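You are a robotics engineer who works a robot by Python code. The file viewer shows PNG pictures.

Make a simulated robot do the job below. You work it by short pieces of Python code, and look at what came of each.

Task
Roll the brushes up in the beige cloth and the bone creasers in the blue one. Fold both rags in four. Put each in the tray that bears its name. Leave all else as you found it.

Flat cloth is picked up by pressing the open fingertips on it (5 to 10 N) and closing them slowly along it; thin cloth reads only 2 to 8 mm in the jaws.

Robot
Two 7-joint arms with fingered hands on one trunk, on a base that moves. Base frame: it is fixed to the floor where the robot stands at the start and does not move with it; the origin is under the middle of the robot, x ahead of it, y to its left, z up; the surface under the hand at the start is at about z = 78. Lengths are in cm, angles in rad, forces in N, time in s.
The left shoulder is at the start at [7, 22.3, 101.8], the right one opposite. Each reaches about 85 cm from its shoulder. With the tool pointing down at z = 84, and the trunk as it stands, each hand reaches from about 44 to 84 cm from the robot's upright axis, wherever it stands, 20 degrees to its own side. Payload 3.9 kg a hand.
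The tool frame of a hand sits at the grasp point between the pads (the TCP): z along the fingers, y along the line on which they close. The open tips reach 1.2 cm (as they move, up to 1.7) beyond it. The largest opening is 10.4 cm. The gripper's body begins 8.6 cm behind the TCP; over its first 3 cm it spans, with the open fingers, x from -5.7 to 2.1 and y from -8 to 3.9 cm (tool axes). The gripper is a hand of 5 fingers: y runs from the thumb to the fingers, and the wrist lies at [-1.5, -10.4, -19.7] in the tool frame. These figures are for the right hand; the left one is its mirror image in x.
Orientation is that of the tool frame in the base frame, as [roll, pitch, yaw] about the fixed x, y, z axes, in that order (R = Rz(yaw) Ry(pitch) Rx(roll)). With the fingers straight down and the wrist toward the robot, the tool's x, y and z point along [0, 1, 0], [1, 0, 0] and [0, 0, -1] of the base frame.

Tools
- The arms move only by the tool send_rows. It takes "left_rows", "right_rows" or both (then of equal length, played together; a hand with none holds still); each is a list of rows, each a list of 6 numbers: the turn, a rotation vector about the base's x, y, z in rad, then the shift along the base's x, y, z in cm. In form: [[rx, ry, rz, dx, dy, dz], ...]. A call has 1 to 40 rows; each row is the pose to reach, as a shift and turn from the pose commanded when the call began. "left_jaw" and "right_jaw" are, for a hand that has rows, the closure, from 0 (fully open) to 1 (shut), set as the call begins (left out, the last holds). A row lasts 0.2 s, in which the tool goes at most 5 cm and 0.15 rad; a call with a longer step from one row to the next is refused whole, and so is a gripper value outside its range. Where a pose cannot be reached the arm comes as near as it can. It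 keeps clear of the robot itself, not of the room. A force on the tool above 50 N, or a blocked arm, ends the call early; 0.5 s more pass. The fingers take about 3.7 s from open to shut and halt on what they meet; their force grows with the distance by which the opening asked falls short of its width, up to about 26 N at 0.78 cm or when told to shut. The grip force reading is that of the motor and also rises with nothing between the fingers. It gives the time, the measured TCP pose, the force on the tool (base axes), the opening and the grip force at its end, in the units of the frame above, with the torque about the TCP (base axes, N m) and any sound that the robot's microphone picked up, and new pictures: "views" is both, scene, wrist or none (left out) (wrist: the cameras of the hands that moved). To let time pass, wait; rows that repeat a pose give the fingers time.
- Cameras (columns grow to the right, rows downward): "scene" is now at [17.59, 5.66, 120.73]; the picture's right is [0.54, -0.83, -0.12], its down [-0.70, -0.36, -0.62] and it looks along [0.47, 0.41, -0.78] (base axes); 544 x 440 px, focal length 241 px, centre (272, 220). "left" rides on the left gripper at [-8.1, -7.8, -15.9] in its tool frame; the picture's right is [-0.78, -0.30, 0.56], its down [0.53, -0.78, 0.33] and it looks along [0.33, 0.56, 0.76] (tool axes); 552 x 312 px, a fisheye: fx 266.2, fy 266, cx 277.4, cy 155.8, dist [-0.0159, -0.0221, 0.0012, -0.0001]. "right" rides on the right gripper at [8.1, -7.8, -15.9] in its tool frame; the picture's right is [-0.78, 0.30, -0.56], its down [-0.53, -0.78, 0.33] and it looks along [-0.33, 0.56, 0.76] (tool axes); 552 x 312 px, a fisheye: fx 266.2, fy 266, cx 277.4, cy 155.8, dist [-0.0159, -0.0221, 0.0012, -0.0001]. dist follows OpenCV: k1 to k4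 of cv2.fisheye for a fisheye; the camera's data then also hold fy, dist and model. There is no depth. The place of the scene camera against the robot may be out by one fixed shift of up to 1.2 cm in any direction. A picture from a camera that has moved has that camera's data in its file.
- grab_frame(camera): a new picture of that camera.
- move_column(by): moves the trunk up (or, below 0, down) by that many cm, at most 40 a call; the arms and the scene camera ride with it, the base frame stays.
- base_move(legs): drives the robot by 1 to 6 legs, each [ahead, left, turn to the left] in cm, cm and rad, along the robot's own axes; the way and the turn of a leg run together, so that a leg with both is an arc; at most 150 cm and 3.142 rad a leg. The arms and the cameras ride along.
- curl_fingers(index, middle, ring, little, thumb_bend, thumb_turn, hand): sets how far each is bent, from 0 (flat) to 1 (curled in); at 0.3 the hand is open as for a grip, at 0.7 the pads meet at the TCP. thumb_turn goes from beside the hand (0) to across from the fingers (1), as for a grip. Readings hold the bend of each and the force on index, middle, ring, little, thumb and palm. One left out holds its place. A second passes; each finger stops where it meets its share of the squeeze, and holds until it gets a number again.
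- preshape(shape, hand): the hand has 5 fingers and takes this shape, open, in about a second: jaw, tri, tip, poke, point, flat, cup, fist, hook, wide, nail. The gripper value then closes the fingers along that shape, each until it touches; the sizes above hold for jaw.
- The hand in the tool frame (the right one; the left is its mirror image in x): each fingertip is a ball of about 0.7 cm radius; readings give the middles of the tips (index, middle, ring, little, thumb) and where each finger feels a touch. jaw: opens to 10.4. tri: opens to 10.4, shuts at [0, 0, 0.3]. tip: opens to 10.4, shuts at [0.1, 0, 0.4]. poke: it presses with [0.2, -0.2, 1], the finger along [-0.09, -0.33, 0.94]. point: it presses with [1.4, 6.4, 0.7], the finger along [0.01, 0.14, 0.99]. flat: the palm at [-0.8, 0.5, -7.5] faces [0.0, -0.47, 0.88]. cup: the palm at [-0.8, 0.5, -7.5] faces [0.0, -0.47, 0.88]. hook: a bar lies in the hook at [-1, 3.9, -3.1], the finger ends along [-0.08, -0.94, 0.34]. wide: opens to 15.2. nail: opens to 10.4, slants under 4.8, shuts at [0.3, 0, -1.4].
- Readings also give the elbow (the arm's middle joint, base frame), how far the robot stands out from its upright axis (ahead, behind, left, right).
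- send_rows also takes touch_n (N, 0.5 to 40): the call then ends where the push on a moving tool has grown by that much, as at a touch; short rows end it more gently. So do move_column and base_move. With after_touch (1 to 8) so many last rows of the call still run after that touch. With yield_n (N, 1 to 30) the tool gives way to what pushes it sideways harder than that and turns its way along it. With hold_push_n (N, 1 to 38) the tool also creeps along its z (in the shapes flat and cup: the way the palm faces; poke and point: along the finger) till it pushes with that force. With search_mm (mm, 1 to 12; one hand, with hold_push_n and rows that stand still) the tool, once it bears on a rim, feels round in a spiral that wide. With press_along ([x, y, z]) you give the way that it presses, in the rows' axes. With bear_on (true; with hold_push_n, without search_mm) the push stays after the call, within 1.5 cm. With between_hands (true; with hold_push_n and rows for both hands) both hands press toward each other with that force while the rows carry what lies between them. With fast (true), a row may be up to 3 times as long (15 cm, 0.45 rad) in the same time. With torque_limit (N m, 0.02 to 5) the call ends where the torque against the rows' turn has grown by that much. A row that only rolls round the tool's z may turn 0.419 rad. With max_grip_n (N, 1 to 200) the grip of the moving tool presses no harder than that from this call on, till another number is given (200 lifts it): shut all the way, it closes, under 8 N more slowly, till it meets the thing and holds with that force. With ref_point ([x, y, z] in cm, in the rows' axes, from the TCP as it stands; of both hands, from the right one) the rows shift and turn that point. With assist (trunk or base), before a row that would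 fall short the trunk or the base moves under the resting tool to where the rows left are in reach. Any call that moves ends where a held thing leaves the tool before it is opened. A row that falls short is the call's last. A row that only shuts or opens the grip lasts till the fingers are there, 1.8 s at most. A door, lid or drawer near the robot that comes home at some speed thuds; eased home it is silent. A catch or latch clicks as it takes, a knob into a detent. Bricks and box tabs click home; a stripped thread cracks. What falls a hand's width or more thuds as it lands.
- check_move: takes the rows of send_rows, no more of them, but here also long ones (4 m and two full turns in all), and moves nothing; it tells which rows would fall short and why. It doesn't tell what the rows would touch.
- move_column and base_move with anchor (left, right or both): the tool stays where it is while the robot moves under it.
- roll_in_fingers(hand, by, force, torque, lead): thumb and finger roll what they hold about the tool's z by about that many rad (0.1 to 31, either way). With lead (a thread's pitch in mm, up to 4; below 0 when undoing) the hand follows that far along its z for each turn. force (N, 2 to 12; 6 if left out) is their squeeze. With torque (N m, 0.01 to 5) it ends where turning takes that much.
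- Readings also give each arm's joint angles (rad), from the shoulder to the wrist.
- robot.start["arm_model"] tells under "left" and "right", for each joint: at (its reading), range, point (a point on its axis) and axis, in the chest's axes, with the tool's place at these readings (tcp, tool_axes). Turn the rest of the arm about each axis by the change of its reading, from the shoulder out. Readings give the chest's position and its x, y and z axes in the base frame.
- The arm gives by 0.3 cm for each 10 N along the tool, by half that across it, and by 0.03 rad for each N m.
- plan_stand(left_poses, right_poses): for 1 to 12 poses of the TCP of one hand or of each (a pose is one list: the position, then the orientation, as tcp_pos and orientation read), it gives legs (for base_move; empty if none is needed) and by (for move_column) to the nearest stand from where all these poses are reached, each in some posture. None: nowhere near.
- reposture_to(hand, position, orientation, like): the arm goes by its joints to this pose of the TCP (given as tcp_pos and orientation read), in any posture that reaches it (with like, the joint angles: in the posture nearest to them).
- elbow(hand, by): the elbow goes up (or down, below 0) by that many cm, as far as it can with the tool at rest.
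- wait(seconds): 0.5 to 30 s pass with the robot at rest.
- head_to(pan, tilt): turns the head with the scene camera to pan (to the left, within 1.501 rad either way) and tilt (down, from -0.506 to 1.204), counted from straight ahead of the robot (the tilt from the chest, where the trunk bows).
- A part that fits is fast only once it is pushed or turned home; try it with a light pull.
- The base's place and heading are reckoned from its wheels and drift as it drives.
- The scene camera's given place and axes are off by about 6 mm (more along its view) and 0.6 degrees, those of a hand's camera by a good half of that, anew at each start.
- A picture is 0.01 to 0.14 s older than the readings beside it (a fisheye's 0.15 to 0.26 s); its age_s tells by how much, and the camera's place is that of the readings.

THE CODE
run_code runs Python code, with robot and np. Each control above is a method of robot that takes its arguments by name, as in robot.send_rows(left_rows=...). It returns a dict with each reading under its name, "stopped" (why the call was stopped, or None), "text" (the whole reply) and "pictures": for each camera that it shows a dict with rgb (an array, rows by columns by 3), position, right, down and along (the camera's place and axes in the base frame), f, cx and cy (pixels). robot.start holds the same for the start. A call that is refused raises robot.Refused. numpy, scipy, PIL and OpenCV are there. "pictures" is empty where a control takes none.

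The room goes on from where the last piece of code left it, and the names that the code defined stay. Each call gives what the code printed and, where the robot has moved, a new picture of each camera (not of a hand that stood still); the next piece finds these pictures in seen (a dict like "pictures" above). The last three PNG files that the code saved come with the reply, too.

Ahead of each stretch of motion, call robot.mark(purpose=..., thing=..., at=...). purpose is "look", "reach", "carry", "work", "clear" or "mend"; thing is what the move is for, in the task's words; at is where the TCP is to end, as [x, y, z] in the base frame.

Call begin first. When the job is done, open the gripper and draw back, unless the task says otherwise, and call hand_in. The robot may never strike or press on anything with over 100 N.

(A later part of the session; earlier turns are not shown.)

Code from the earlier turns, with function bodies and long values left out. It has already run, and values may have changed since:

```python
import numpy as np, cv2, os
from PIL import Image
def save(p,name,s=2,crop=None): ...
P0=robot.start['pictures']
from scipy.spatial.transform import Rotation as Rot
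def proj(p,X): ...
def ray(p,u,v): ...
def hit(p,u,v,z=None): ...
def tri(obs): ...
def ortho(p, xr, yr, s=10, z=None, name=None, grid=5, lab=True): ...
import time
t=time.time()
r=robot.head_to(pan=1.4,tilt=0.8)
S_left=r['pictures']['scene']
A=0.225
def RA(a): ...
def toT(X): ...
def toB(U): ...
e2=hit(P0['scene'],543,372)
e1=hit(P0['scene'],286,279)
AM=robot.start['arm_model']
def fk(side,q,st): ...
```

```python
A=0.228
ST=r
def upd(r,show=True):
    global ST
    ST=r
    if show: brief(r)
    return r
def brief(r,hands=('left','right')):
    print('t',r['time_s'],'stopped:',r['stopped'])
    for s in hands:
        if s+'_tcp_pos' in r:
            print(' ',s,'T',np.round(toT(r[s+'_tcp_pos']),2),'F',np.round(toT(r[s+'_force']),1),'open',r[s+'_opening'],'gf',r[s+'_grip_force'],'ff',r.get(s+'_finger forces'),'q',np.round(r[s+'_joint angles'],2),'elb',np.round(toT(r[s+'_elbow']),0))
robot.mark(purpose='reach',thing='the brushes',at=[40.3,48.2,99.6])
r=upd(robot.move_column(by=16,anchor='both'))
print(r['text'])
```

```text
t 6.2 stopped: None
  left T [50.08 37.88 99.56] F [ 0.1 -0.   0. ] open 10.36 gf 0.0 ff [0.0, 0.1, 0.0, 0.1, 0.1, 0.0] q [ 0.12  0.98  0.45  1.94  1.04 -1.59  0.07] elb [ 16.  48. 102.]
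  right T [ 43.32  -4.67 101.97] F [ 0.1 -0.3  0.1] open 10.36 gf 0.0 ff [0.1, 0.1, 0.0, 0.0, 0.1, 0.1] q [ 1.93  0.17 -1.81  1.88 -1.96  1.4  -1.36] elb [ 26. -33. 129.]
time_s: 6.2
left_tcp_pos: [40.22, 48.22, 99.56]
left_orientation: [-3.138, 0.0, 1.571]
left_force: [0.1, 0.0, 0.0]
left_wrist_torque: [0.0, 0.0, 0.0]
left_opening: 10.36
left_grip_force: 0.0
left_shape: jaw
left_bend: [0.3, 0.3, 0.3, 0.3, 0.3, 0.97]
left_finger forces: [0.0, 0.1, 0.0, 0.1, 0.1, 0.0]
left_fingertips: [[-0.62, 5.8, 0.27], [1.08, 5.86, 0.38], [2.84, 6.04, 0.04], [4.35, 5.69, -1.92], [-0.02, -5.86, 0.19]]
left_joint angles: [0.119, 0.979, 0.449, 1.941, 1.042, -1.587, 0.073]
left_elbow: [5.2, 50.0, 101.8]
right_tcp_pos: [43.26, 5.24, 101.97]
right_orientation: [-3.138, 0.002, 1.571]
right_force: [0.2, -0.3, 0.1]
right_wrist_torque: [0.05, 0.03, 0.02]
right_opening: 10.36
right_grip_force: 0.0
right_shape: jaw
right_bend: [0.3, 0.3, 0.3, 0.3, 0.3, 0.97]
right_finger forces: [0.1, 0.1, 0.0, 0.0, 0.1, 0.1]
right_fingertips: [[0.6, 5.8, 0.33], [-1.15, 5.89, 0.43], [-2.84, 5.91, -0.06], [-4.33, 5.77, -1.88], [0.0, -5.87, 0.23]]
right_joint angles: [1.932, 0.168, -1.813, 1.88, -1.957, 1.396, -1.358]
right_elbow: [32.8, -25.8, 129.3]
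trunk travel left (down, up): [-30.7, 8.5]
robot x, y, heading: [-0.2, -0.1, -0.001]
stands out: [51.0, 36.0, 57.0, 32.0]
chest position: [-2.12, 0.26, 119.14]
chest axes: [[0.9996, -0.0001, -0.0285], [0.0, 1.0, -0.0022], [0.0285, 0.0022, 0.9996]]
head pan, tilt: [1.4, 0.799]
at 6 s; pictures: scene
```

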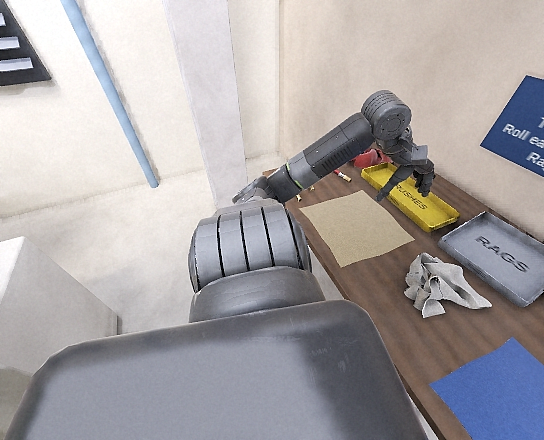

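```python
from scipy.optimize import least_squares
R0=np.array([[0,1,0],[1,0,0],[0,0,-1.]]).T
def Rz(a): return Rot.from_rotvec([0,0,a]).as_matrix()
def Ry(a): return Rot.from_rotvec([0,a,0]).as_matrix()
def Rx(a): return Rot.from_rotvec([a,0,0]).as_matrix()
def ori(yaw=0,pitch=0,roll=0):
    # table frame. pitch>0: top of the hand leans forward (fingers point back) ; roll about hand's forward axis
    return Rz(yaw)@Ry(pitch)@Rx(roll)@R0
def ik(side,P,R,st,q0=None,n=6):
    rg=np.array(AM[side]['range']);best=None;rng=np.random.default_rng(0)
    mid=rg.mean(1);hw=(rg[:,1]-rg[:,0])/2
    for k in range(n):
        q=np.array(st[side+'_joint angles']) if (k==0 and q0 is None) else (np.array(q0) if k==0 else mid+hw*rng.uniform(-.6,.6,7))
        def f(q):
            p,Rr,_,_=fk(side,q,st)
            return np.r_[(p-P),30*Rot.from_matrix(Rr@R.T).as_rotvec(),0.3*((q-mid)/hw)**3]
        s=least_squares(f,np.clip(q,rg[:,0]+1e-3,rg[:,1]-1e-3),bounds=(rg[:,0],rg[:,1]),max_nfev=40)
        if best is None or s.cost<best.cost: best=s
    e=np.linalg.norm(best.fun[:6]);q=best.x
    return e,q,np.min(np.minimum(q-rg[:,0],rg[:,1]-q)),fk(side,q,st)[2][3]
for d in (38,44,55,66,76):
    for pit in (-0.6,0,0.5,0.9):
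        e,q,m,el=ik('left',np.array([d,8,80.]),ori(0,pit),ST,n=2)
        print(d,pit,round(e,2),np.round(q,2),round(m,2),np.round(el))
```

```text
38 -0.6 0.01 [-0.19  0.28 -0.71  2.08 -0.93 -0.89  1.07] 0.44 [-4. 30. 88.]
38 0 0.0 [ 0.68  0.58 -1.27  2.11  0.17 -1.55  1.31] 0.41 [20. 39. 97.]
38 0.5 0.0 [ 1.22  0.54 -1.64  1.8   1.05 -1.36  1.33] 0.65 [ 29.  38. 108.]
38 0.9 0.0 [ 1.28  0.41 -1.68  1.41  1.53 -1.43  1.  ] 0.58 [ 31.  34. 109.]
44 -0.6 0.0 [ 0.03  0.31 -0.75  1.95 -0.79 -0.94  1.1 ] 0.56 [ 3. 31. 87.]
44 0 0.0 [ 0.89  0.56 -1.37  1.92  0.32 -1.41  1.34] 0.59 [ 24.  38. 101.]
44 0.5 0.0 [ 1.24  0.47 -1.59  1.57  1.11 -1.33  1.16] 0.68 [ 30.  35. 108.]
44 0.9 0.0 [ 1.28  0.29 -1.63  1.09  1.56 -1.47  0.8 ] 0.54 [ 32.  30. 109.]
55 -0.6 0.0 [ 0.38  0.31 -0.84  1.64 -0.61 -0.9   1.19] 0.71 [14. 31. 90.]
55 0 0.0 [ 0.98  0.43 -1.28  1.51  0.44 -1.22  1.12] 0.79 [ 27.  34. 102.]
55 0.5 0.0 [ 1.24  0.24 -1.46  0.97  1.17 -1.29  0.76] 0.64 [ 32.  28. 108.]
55 0.9 2.49 [ 1.28 -0.14 -1.14  0.13  1.12 -1.52  0.26] 0.1 [ 33.  16. 110.]
66 -0.6 0.0 [ 0.69  0.22 -0.94  1.19 -0.52 -0.73  1.32] 0.62 [23. 28. 94.]
66 0 0.0 [ 1.12  0.18 -1.24  0.89  0.59 -0.96  0.83] 0.58 [ 31.  26. 105.]
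66 0.5 3.91 [ 1.3  -0.14 -1.02  0.13  0.9  -1.14  0.27] 0.1 [ 33.  16. 111.]
66 0.9 10.86 [ 1.32 -0.11 -1.09  0.13  1.08 -1.39  0.25] 0.09 [ 33.  17. 111.]
76 -0.6 0.04 [ 1.05 -0.08 -1.08  0.29 -0.76 -0.35  1.8 ] 0.26 [ 30.  18. 103.]
76 0 4.28 [ 1.27 -0.13 -1.33  0.13  0.96 -0.61  0.44] 0.1 [ 32.  16. 109.]
76 0.5 11.77 [ 1.32 -0.11 -1.04  0.13  0.92 -1.01  0.27] 0.09 [ 33.  17. 111.]
76 0.9 18.58 [ 1.34 -0.1  -0.88  0.13  0.86 -1.28  0.24] 0.09 [ 33.  17. 112.]
at 6 s; pictures: none, as the robot has not moved
```

```python
def base_now():
    x,y,h=ST['robot x, y, heading']; return toT([x,y,0])[:2],h-A
def leg_to(u,v,h=0.0):
    x,y,h0=ST['robot x, y, heading']; tg=toB([u,v,0])
    d=RA(h0).T@(tg-np.array([x,y,0])); th=A+h-h0
    if abs(th)<1e-4: return [float(d[0]),float(d[1]),0.0]
    V=np.array([[np.sin(th),-(1-np.cos(th))],[1-np.cos(th),np.sin(th)]])/th
    a=np.linalg.solve(V,d[:2]); return [float(a[0]),float(a[1]),float(th)]
lg=leg_to(-2,50);print(lg)
robot.mark(purpose='reach',thing='the brushes',at=list(toB([38,98,99.6])))
r=upd(robot.base_move(legs=[lg]))
print(base_now())
r=upd(robot.head_to(pan=0.3,tilt=0.85))
S1=r['pictures']['scene']
def orthoT(p,ur,vr,s=10,z=None,name=None,grid=5):
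    q=dict(p)
    for k in ('position','right','down','along'): q[k]=toT(p[k])
    return ortho(q,ur,vr,s,z,name,grid)
def hitT(p,u,v,z=None): return toT(hit(p,u,v,z))
save(S1,'a.png',3)
orthoT(S1,(25,105),(0,100),13,name='b.png');
```

```text
[-7.5057537341423055, 49.62917776437347, 0.229]
t 9.7 stopped: None
  left T [37.89 98.35 99.73] F [ 0.2 -0.   0. ] open 10.36 gf 0.0 ff [0.1, 0.0, 0.0, 0.0, 0.1, 0.0] q [ 0.12  0.98  0.45  1.94  1.04 -1.59  0.08] elb [  3. 100. 102.]
  right T [ 41.11  55.38 102.02] F [ 0.5 -0.1  0.2] open 10.36 gf 0.1 ff [0.0, 0.0, 0.0, 0.0, 0.0, 0.0] q [ 1.93  0.17 -1.81  1.88 -1.96  1.4  -1.36] elb [ 31.  24. 129.]
(array([-2.0865711, 50.0262873]), 0.0010000000000000009)
t 11.4 stopped: None
  left T [37.89 98.53 99.65] F [ 0.1 -0.1  0. ] open 10.36 gf 0.0 ff [0.0, 0.0, 0.0, 0.1, 0.0, 0.0] q [ 0.12  0.98  0.45  1.94  1.04 -1.59  0.08] elb [  3. 100. 102.]
  right T [ 41.11  55.54 102.01] F [ 0.3 -0.1  0.2] open 10.36 gf 0.0 ff [0.0, 0.0, 0.1, 0.1, 0.1, 0.0] q [ 1.93  0.17 -1.81  1.88 -1.96  1.4  -1.36] elb [ 31.  24. 129.]
at 11 s; pictures: scene, right, left, a.png, b.png
```

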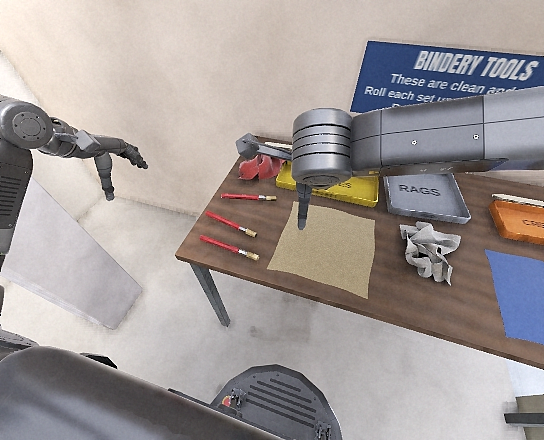

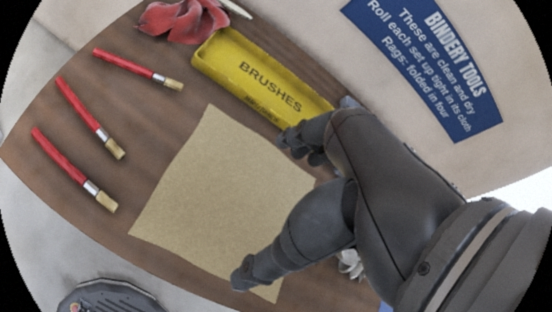

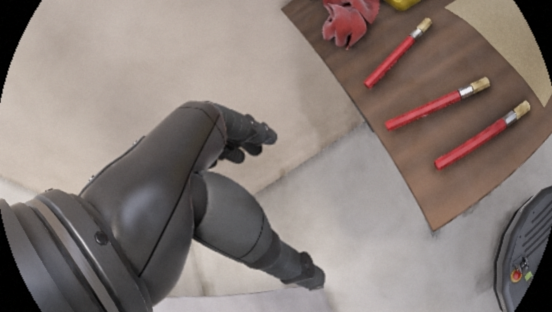

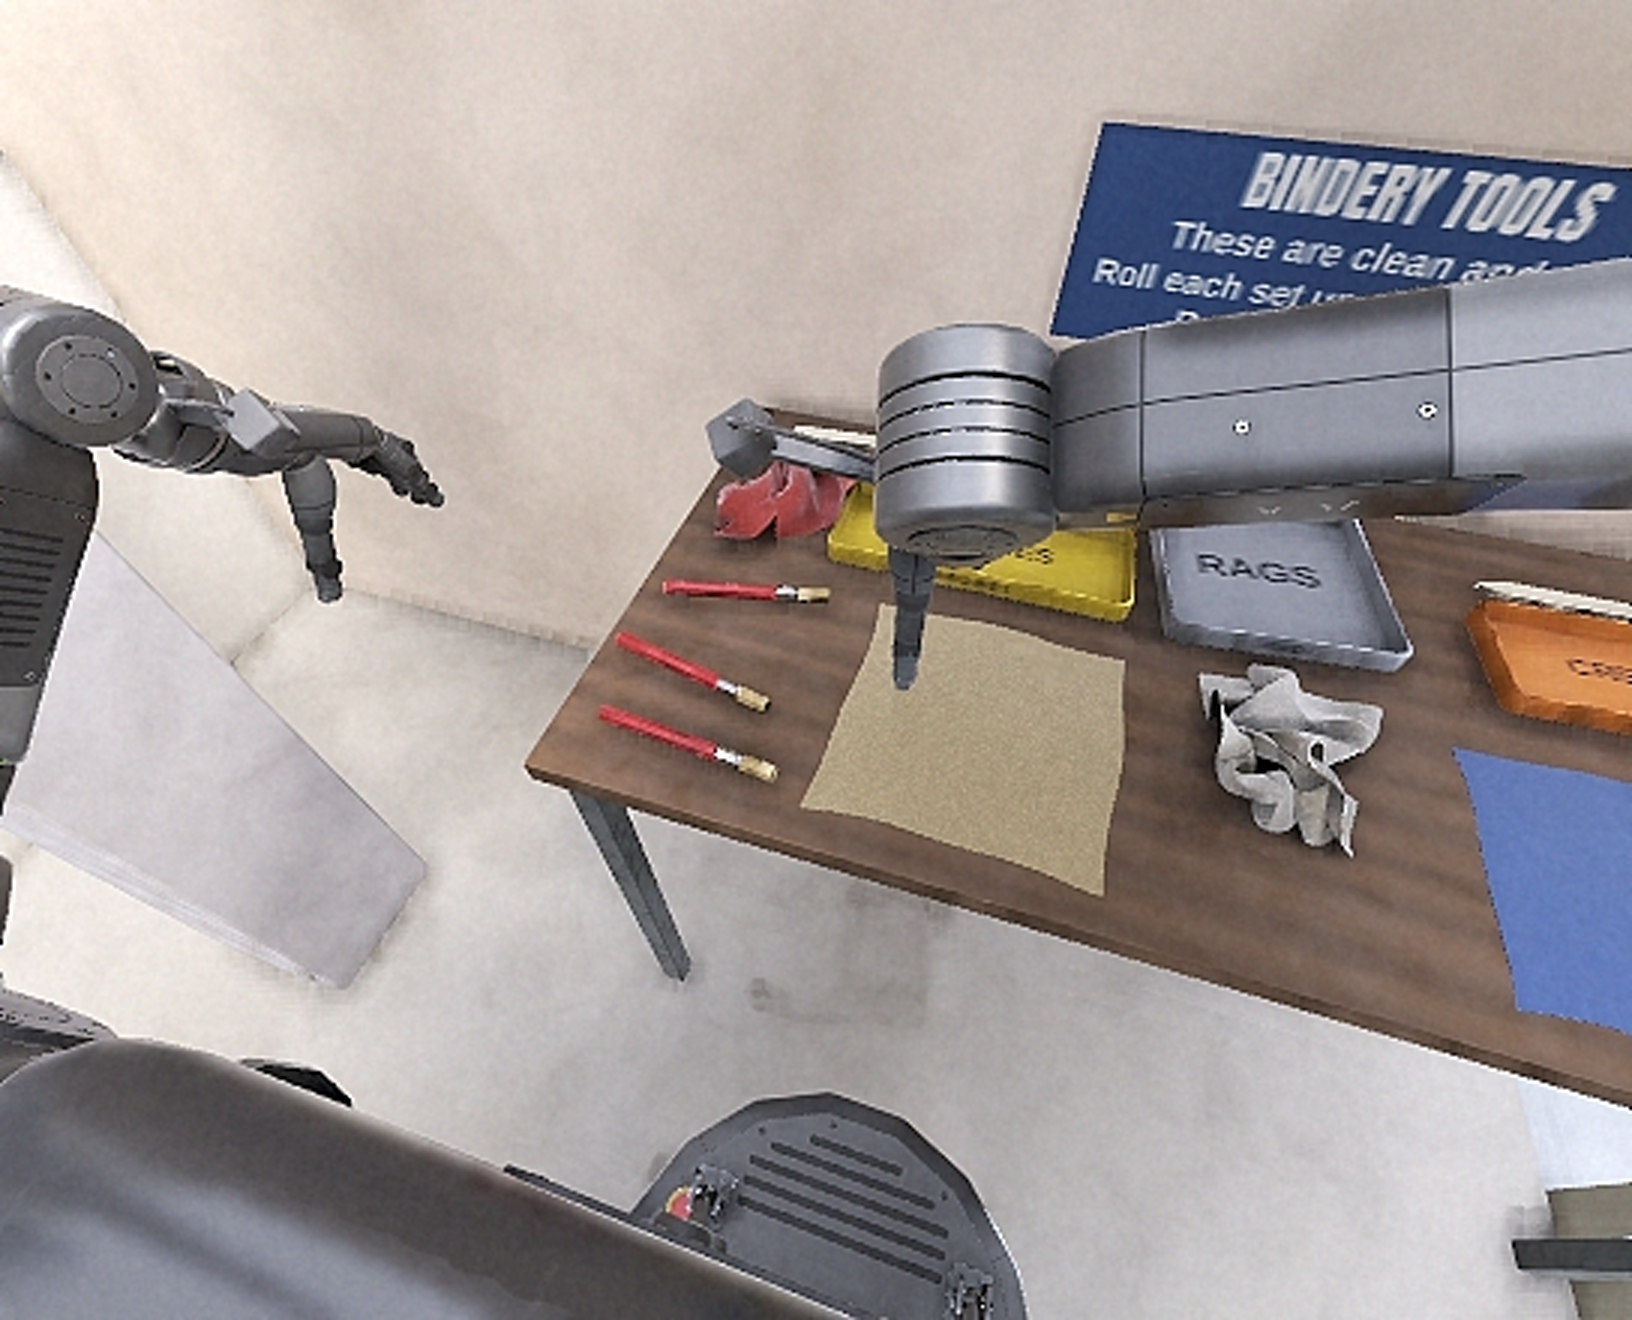

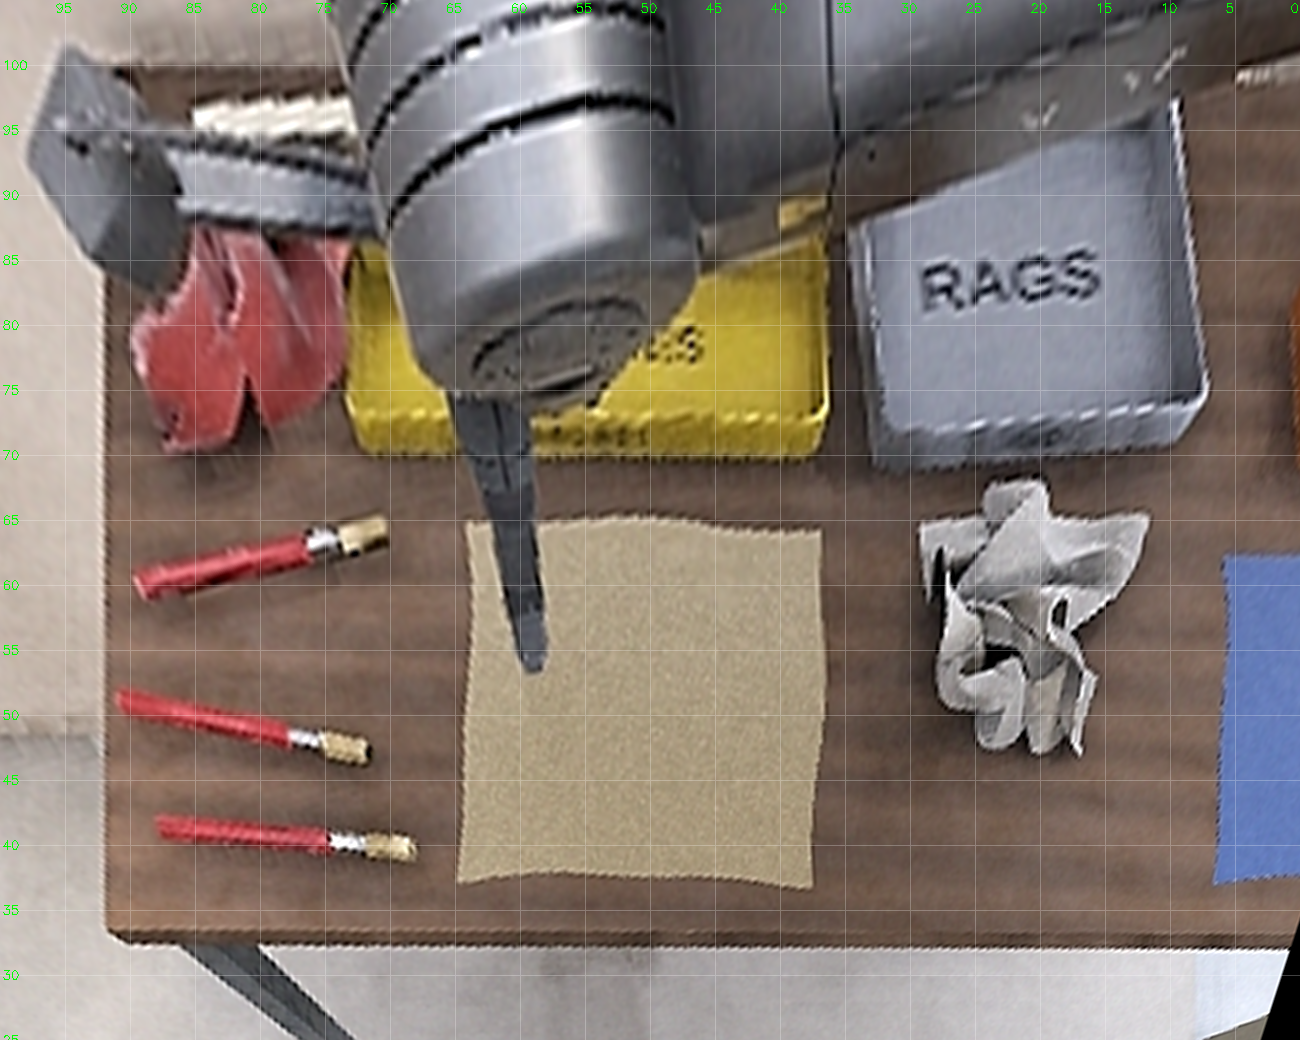

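```python
L1=seen['left'];R1=seen['right']
a=orthoT(L1,(28,72),(58,98),20,z=78.7,grid=2); b=orthoT(R1,(28,72),(58,98),20,z=78.7,grid=2)
Image.fromarray(np.hstack([a,b])).save('a.png')
orthoT(R1,(25,105),(25,100),14,name='b.png')
save(L1,'c.png',5,(290,0,552,250))
```

```text
at 11 s; pictures: a.png, b.png, c.png
```

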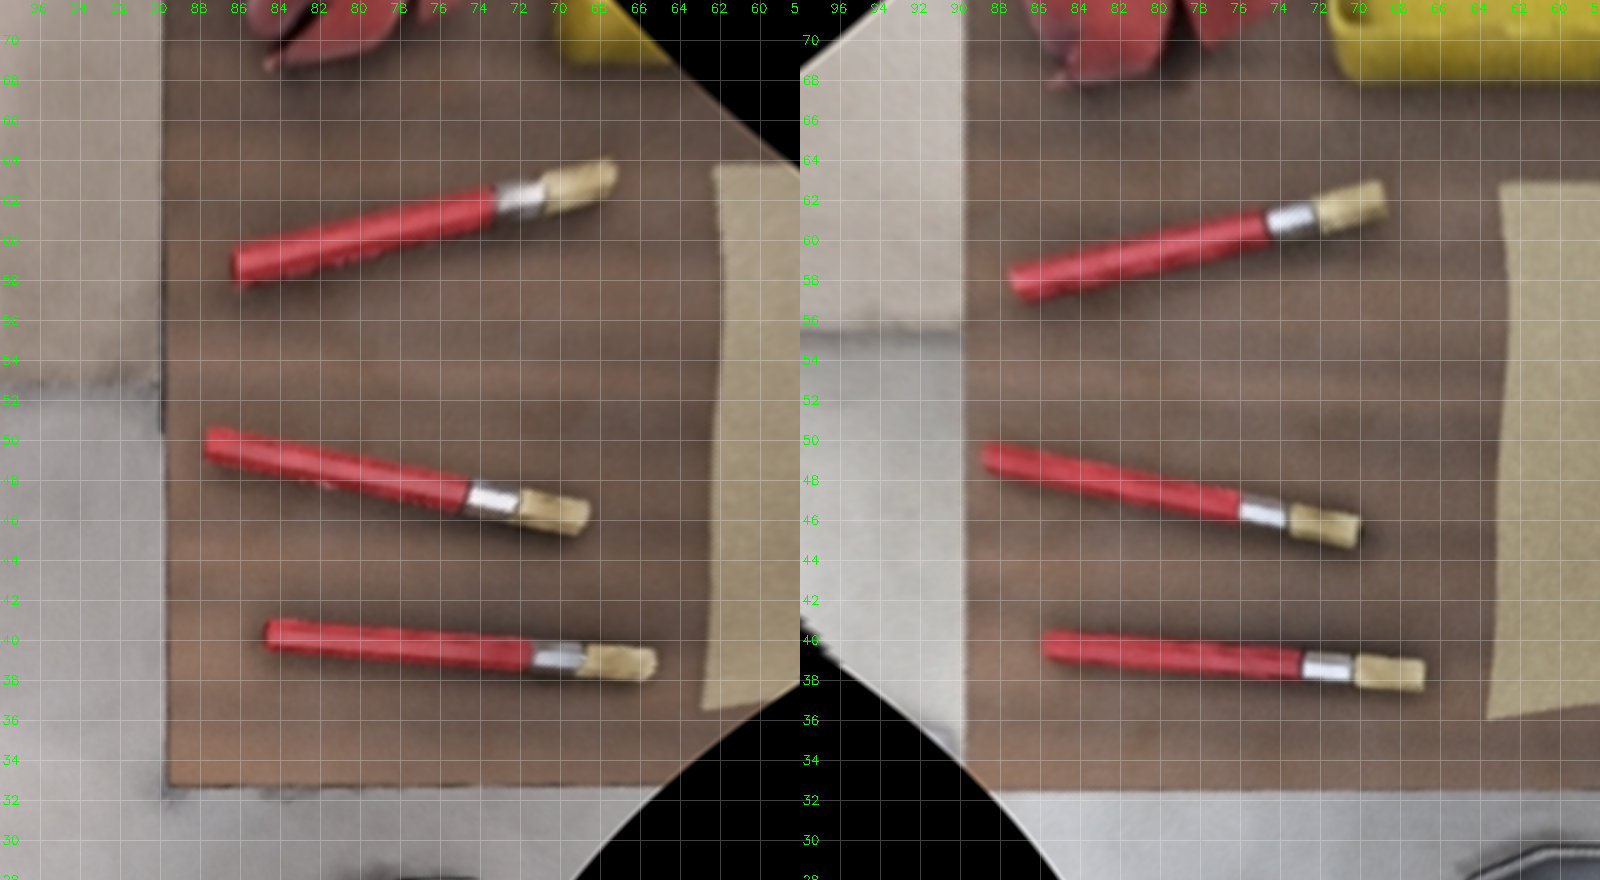

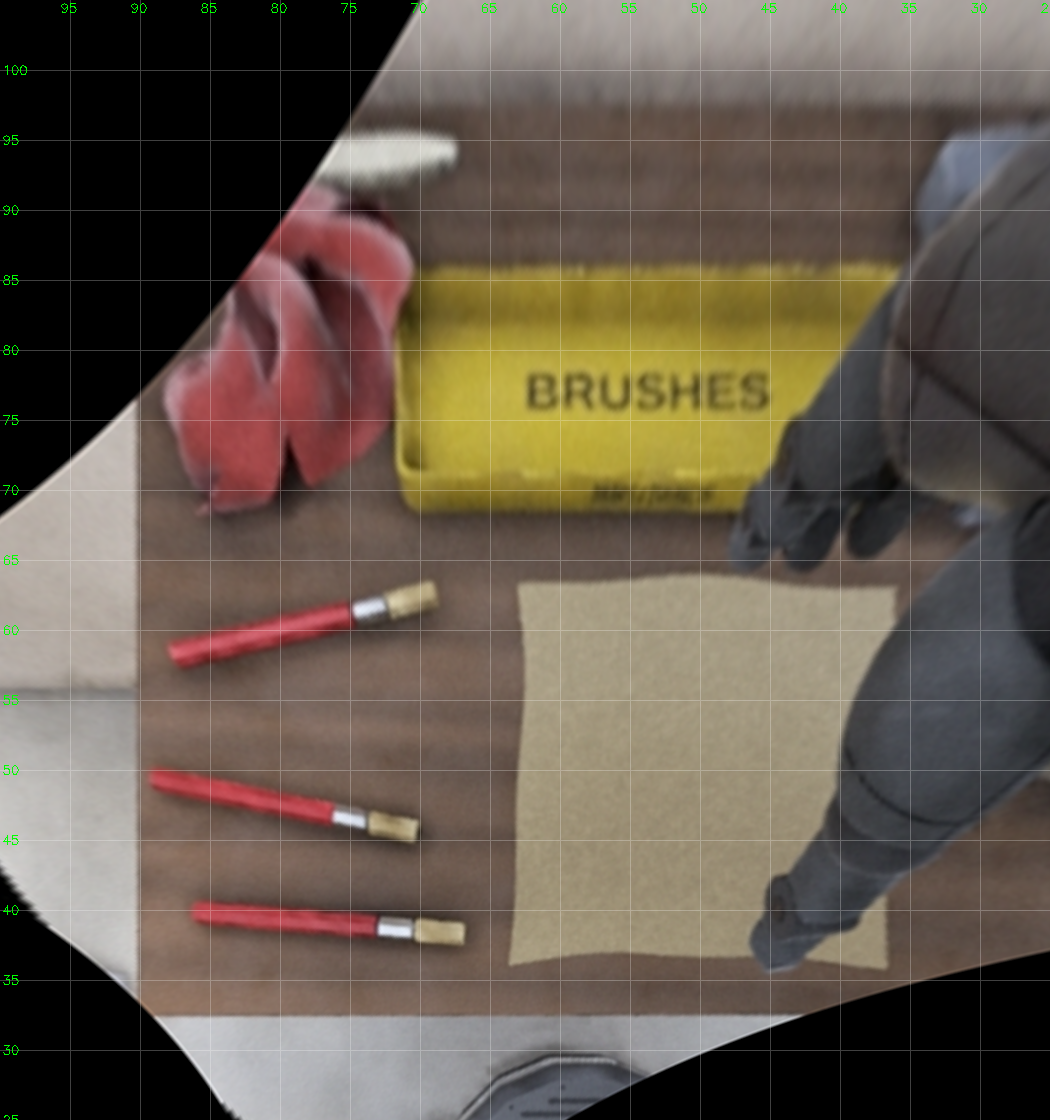

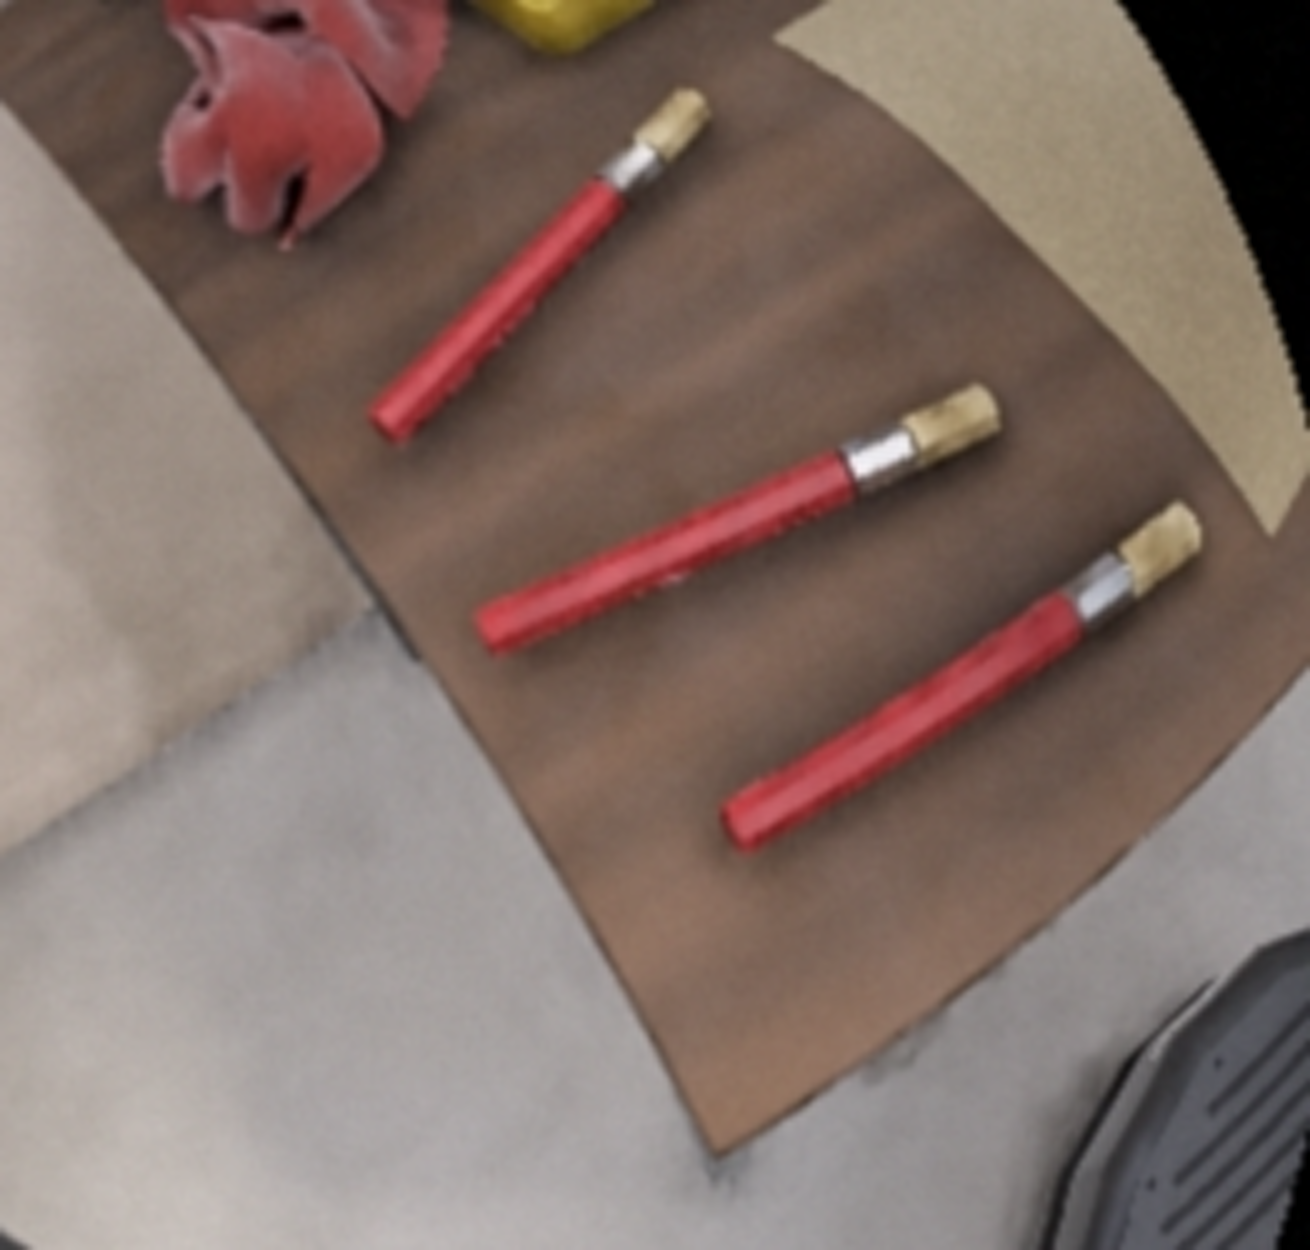

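```python
from scipy.spatial.transform import Slerp
from scipy.interpolate import PchipInterpolator
def pose(side,st=None):
    st=st or ST
    return toT(st[side+'_tcp_pos']), RA(A).T@Rot.from_euler('xyz',st[side+'_orientation']).as_matrix()
def dense(p0,Rr0,wps):
    # waypoints (p,R) -> smooth function of s in [0,len]
    Ps=np.array([p0]+[np.array(w[0],float) for w in wps]); Rs=[Rr0]
    for w in wps: Rs.append(Rs[-1] if w[1] is None else w[1])
    return Ps,Rot.from_matrix(np.array(Rs))
def plan(paths,v=4.0,w=0.12,n=None,ease=True,smooth=True):
    # paths: {side:[(p,R),...]} equal numbers of waypoints; returns rows per side
    D={s:dense(*pose(s),wp) for s,wp in paths.items()}
    m=len(next(iter(paths.values())))
    vs=np.broadcast_to(v,(m,))
    seg=np.zeros(m)
    for s,(Ps,Rs) in D.items():
        for i in range(m):
            seg[i]=max(seg[i],np.linalg.norm(Ps[i+1]-Ps[i])/vs[i],(Rs[i+1]*Rs[i].inv()).magnitude()/w,1e-3)
    T=np.r_[0,np.cumsum(seg)]
    N=n or int(np.ceil(T[-1]*(1.2 if ease else 1)))
    while True:
        x=np.arange(1,N+1)/N
        if ease: x=0.6*x+0.4*(0.5-0.5*np.cos(np.pi*x))
        t=np.clip(x*T[-1],0,T[-1]); out={};ok=True
        for s,(Ps,Rs) in D.items():
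            if smooth and m>1: P=PchipInterpolator(T,Ps)(t)
            else: P=np.stack([np.interp(t,T,Ps[:,k]) for k in range(3)],1)
            Rr=Slerp(T,Rs)(t)
            if np.max(np.linalg.norm(np.diff(np.vstack([Ps[:1],P]),axis=0),axis=1))>4.95: ok=False
            Rall=Rot.concatenate([Rs[0:1],Rr])
            if np.max((Rall[1:]*Rall[:-1].inv()).magnitude())>0.148: ok=False
            rv=(Rr*Rs[0].inv()).as_rotvec()
            out[s]=np.hstack([toB(rv),toB(P-Ps[0])]).tolist()
        if ok: return out
        N+=1
def go(L=None,R=None,lj=None,rj=None,v=4.0,w=0.12,n=None,ease=True,smooth=True,hold=0,check=False,show=True,**kw):
    paths={}
    if L is not None: paths['left']=L
    if R is not None: paths['right']=R
    rows=plan(paths,v,w,n,ease,smooth)
    a={s+'_rows':rr+[rr[-1]]*hold for s,rr in rows.items()}
    if check:
        c=robot.check_move(**a); print(len(next(iter(a.values()))),'rows:',c['text'][:700]); return c
    if lj is not None: a['left_jaw']=float(lj)
    if rj is not None: a['right_jaw']=float(rj)
    r=robot.send_rows(**a,**kw); upd(r,False)
    if show: brief(r,list(paths))
    return r
def still(sides,n=1,lj=None,rj=None,show=True,**kw):
    a={s+'_rows':[[0]*6]*n for s in sides}
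    if lj is not None: a['left_jaw']=float(lj)
    if rj is not None: a['right_jaw']=float(rj)
    r=robot.send_rows(**a,**kw); upd(r,False)
    if show: brief(r,sides)
    return r
def mark(purpose,thing,at): robot.mark(purpose=purpose,thing=thing,at=[float(round(x,1)) for x in toB(np.array(at,float))])
def tips(side,st=None):
    st=st or ST; p,R=pose(side,st); return np.array(st[side+'_fingertips'])@R.T+p
def grab(c): 
    g=robot.grab_frame(camera=c); return g['pictures'][c]
mark('reach','the brushes',[39.4,75.6,84])
Lp=[([39.4,75.6,84.5],ori(-0.075))];Rp=[([40,30,90],ori(0,0,0.15))]
go(L=Lp,R=Rp,check=True)
r=go(L=Lp,R=Rp,lj=0.62,rj=0.45)
print(r['left_fingertips'],r['right_fingertips'])
```

```text
9 rows: every row is in reach
left fingertips at the last pose, as now bent (base frame): [[27.1, 82.7, 84.3], [26.9, 84.4, 84.2], [26.8, 86.1, 84.6], [26.2, 87.5, 86.5], [15.4, 81.5, 84.4]]
right fingertips at the last pose, as now bent (base frame): [[37.6, 40.1, 89.9], [38.1, 38.5, 89.5], [38.5, 36.8, 89.7], [38.7, 35.0, 91.3], [26.4, 36.8, 89.9]]
t 14.1 stopped: None
  left T [39.37 75.43 84.58] F [ 0.1 -0.1  0.2] open 3.86 gf 0.0 ff [0.1, 0.0, 0.0, 0.1, 0.0, 0.0] q [ 0.14  0.6  -0.21  2.16  0.43 -1.44  0.41] elb [ 5. 91. 92.]
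  right T [39.9  29.81 90.03] F [ 0.4  0.2 -0.3] open 5.71 gf 0.0 ff [0.0, 0.1, 0.0, 0.0, 0.0, 0.1] q [ 1.78  1.06 -2.14  2.23 -2.46  0.92 -1.54] elb [ 17.   0. 121.]
[[-0.6, 2.77, 0.37], [1.02, 2.71, 0.44], [2.71, 2.75, -0.01], [4.25, 2.92, -1.2], [0.0, -2.67, 0.38]] [[0.55, 3.49, 0.39], [-1.04, 3.64, 0.41], [-2.67, 3.68, 0.07], [-4.3, 3.83, -1.19], [0.03, -3.66, 0.26]]
at 14 s; pictures: scene, right, left
```

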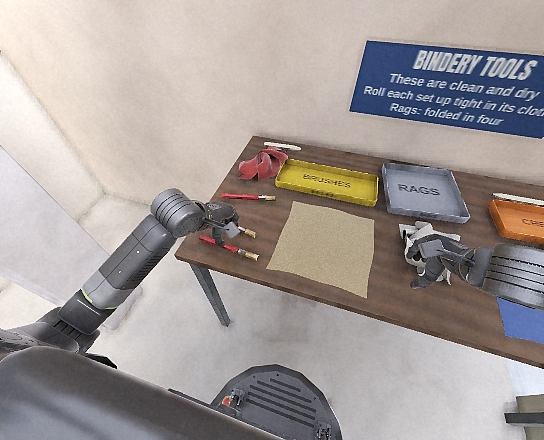

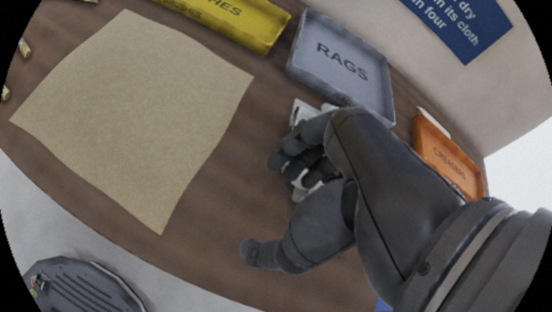

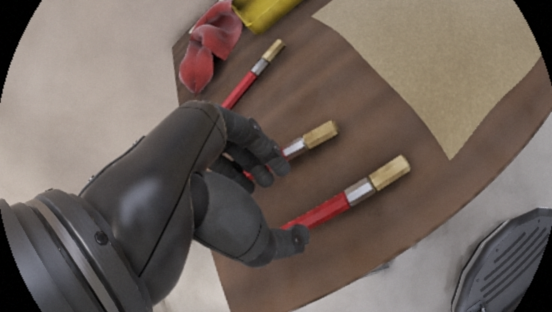

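```python
L2=seen['left'];R2=seen['right'];S2=seen['scene']
a=orthoT(L2,(30,66),(56,92),22,z=78.75,grid=2); b=orthoT(L1,(30,66),(56,92),22,z=78.75,grid=2)
Image.fromarray(np.hstack([a,b])).save('a.png')
save(L2,'b.png',6,(230,90,450,270))
orthoT(S2,(25,105),(-30,100),11,name='c.png');
```

```text
at 14 s; pictures: a.png, b.png, c.png
```

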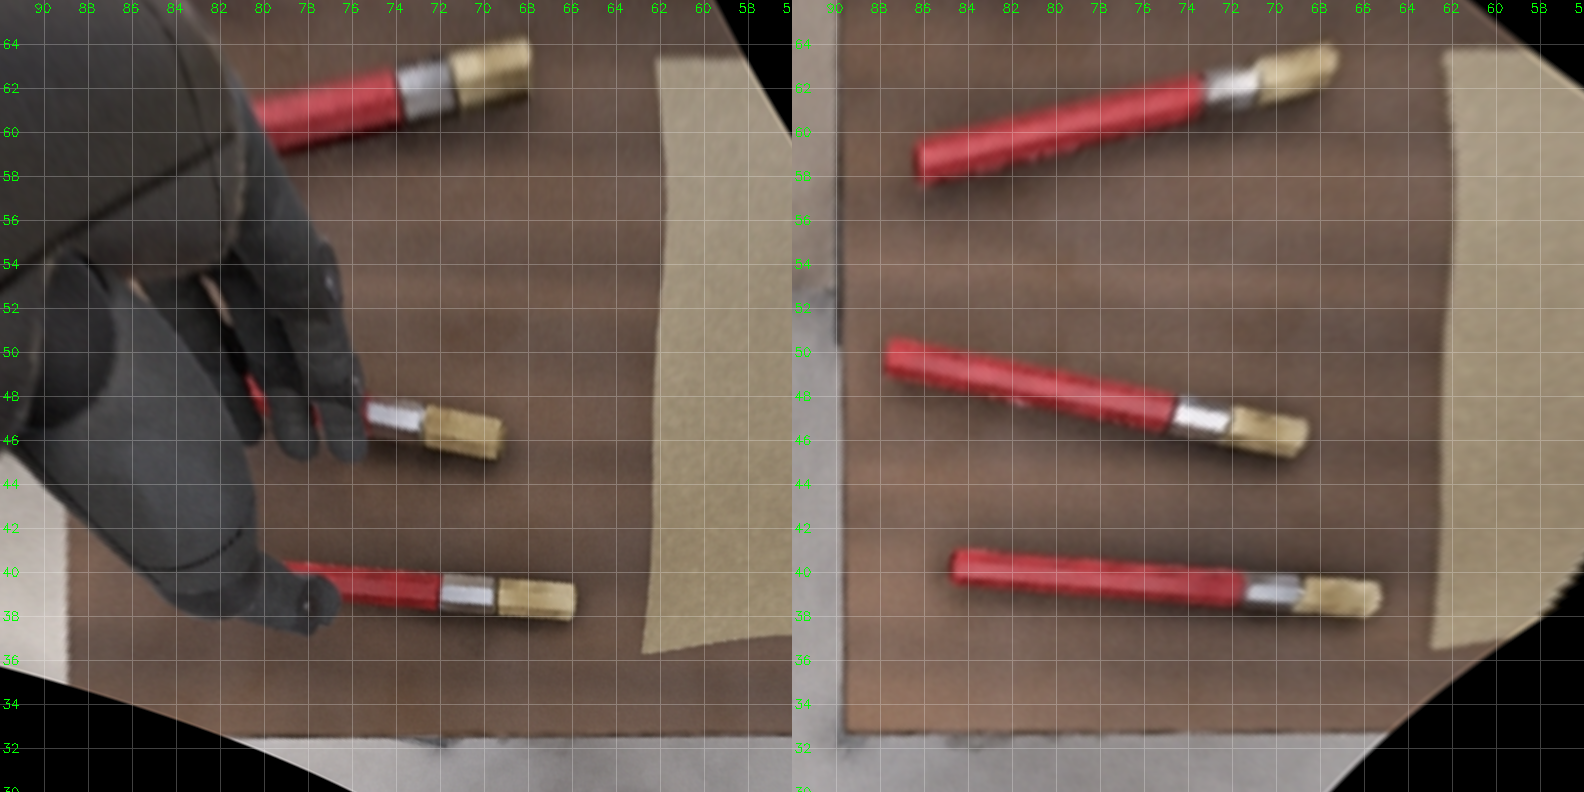

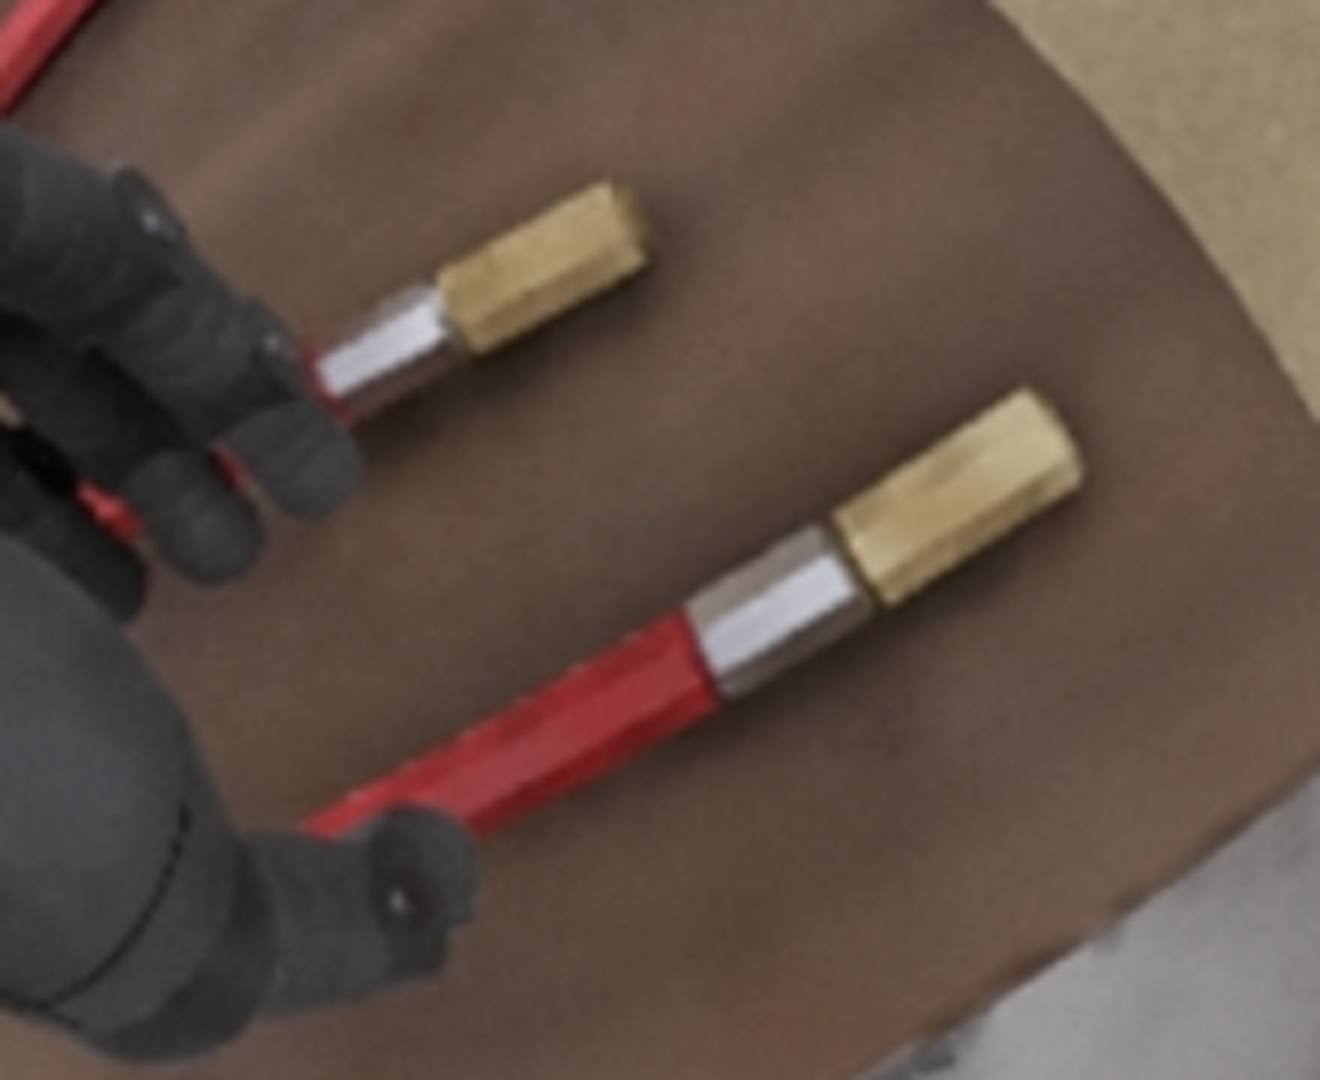

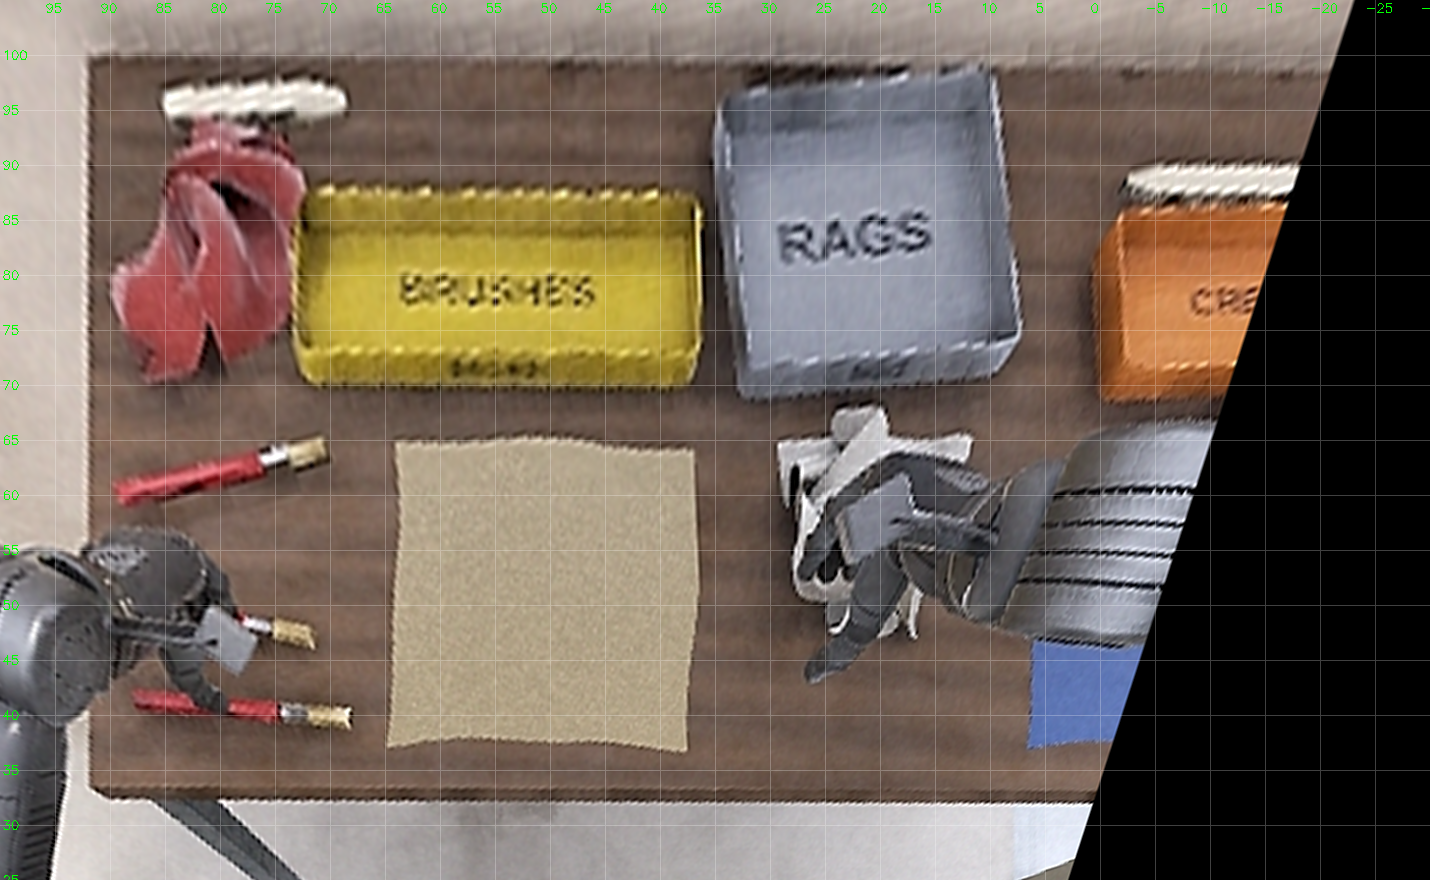

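```python
mark('reach','the brushes',[39.4,75.5,79.4])
r=go(L=[([39.4,75.5,81.2],ori(-0.075))],v=2.0,show=False)
r=go(L=[([39.4,75.5,78.6],ori(-0.075))],v=0.3,ease=False,touch_n=2.5)
print(tips('left').round(2))
```

```text
t 17.4 stopped: stopped in row 4 (left hand): the force on the tool changed by as much as was asked; the commanded pose now lies on the row's line, as far along as the tool got
  left T [39.45 75.53 80.67] F [ 0.1 -0.1  0.1] open 3.93 gf 0.0 ff [0.1, 0.1, 0.0, 0.1, 0.0, 0.0] q [ 0.08  0.58 -0.23  2.08  0.38 -1.32  0.39] elb [ 3. 90. 92.]
[[42.17 74.71 80.3 ]
 [42.23 76.33 80.23]
 [42.4  78.02 80.68]
 [42.7  79.54 81.87]
 [36.79 75.73 80.29]]
at 17 s; pictures: scene, left
```

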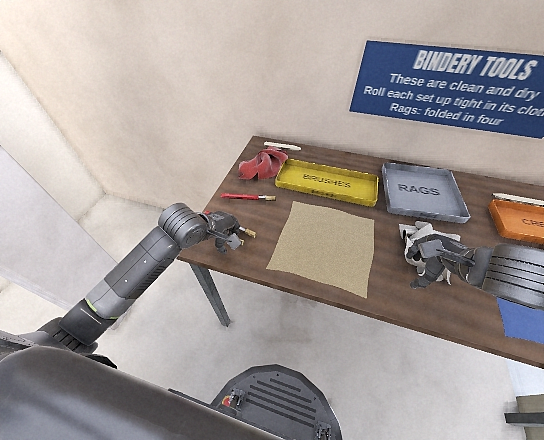

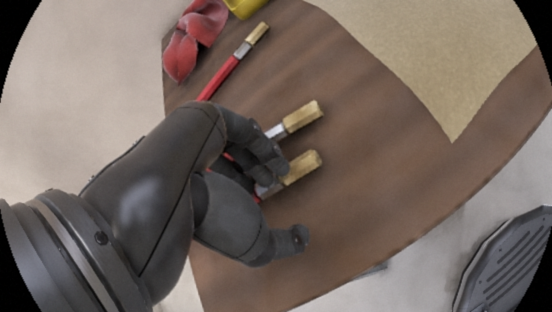

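```python
L3=seen['left']
def draw(p,pts,col=(0,255,0),s=1,crop=None):
    im=p['rgb'].copy()
    x0,y0=(crop[0],crop[1]) if crop else (0,0)
    if crop: im=im[crop[1]:crop[3],crop[0]:crop[2]]
    im=cv2.resize(im,None,fx=s,fy=s,interpolation=cv2.INTER_CUBIC)
    for X in pts:
        u,v=proj(p,toB(X)); cv2.circle(im,(int((u-x0+.5)*s),int((v-y0+.5)*s)),4,col,-1)
    return im
Image.fromarray(draw(L3,tips('left'),s=6,crop=(230,80,480,270))).save('a.png')
ims=[orthoT(p,(32,52),(58,80),24,z=z,grid=2) for z in (78.3,79.3) for p in (L1,L2,L3)]
Image.fromarray(np.vstack([np.hstack(ims[:3]),np.hstack(ims[3:])])).save('b.png')
```

```text
at 17 s; pictures: a.png, b.png
```

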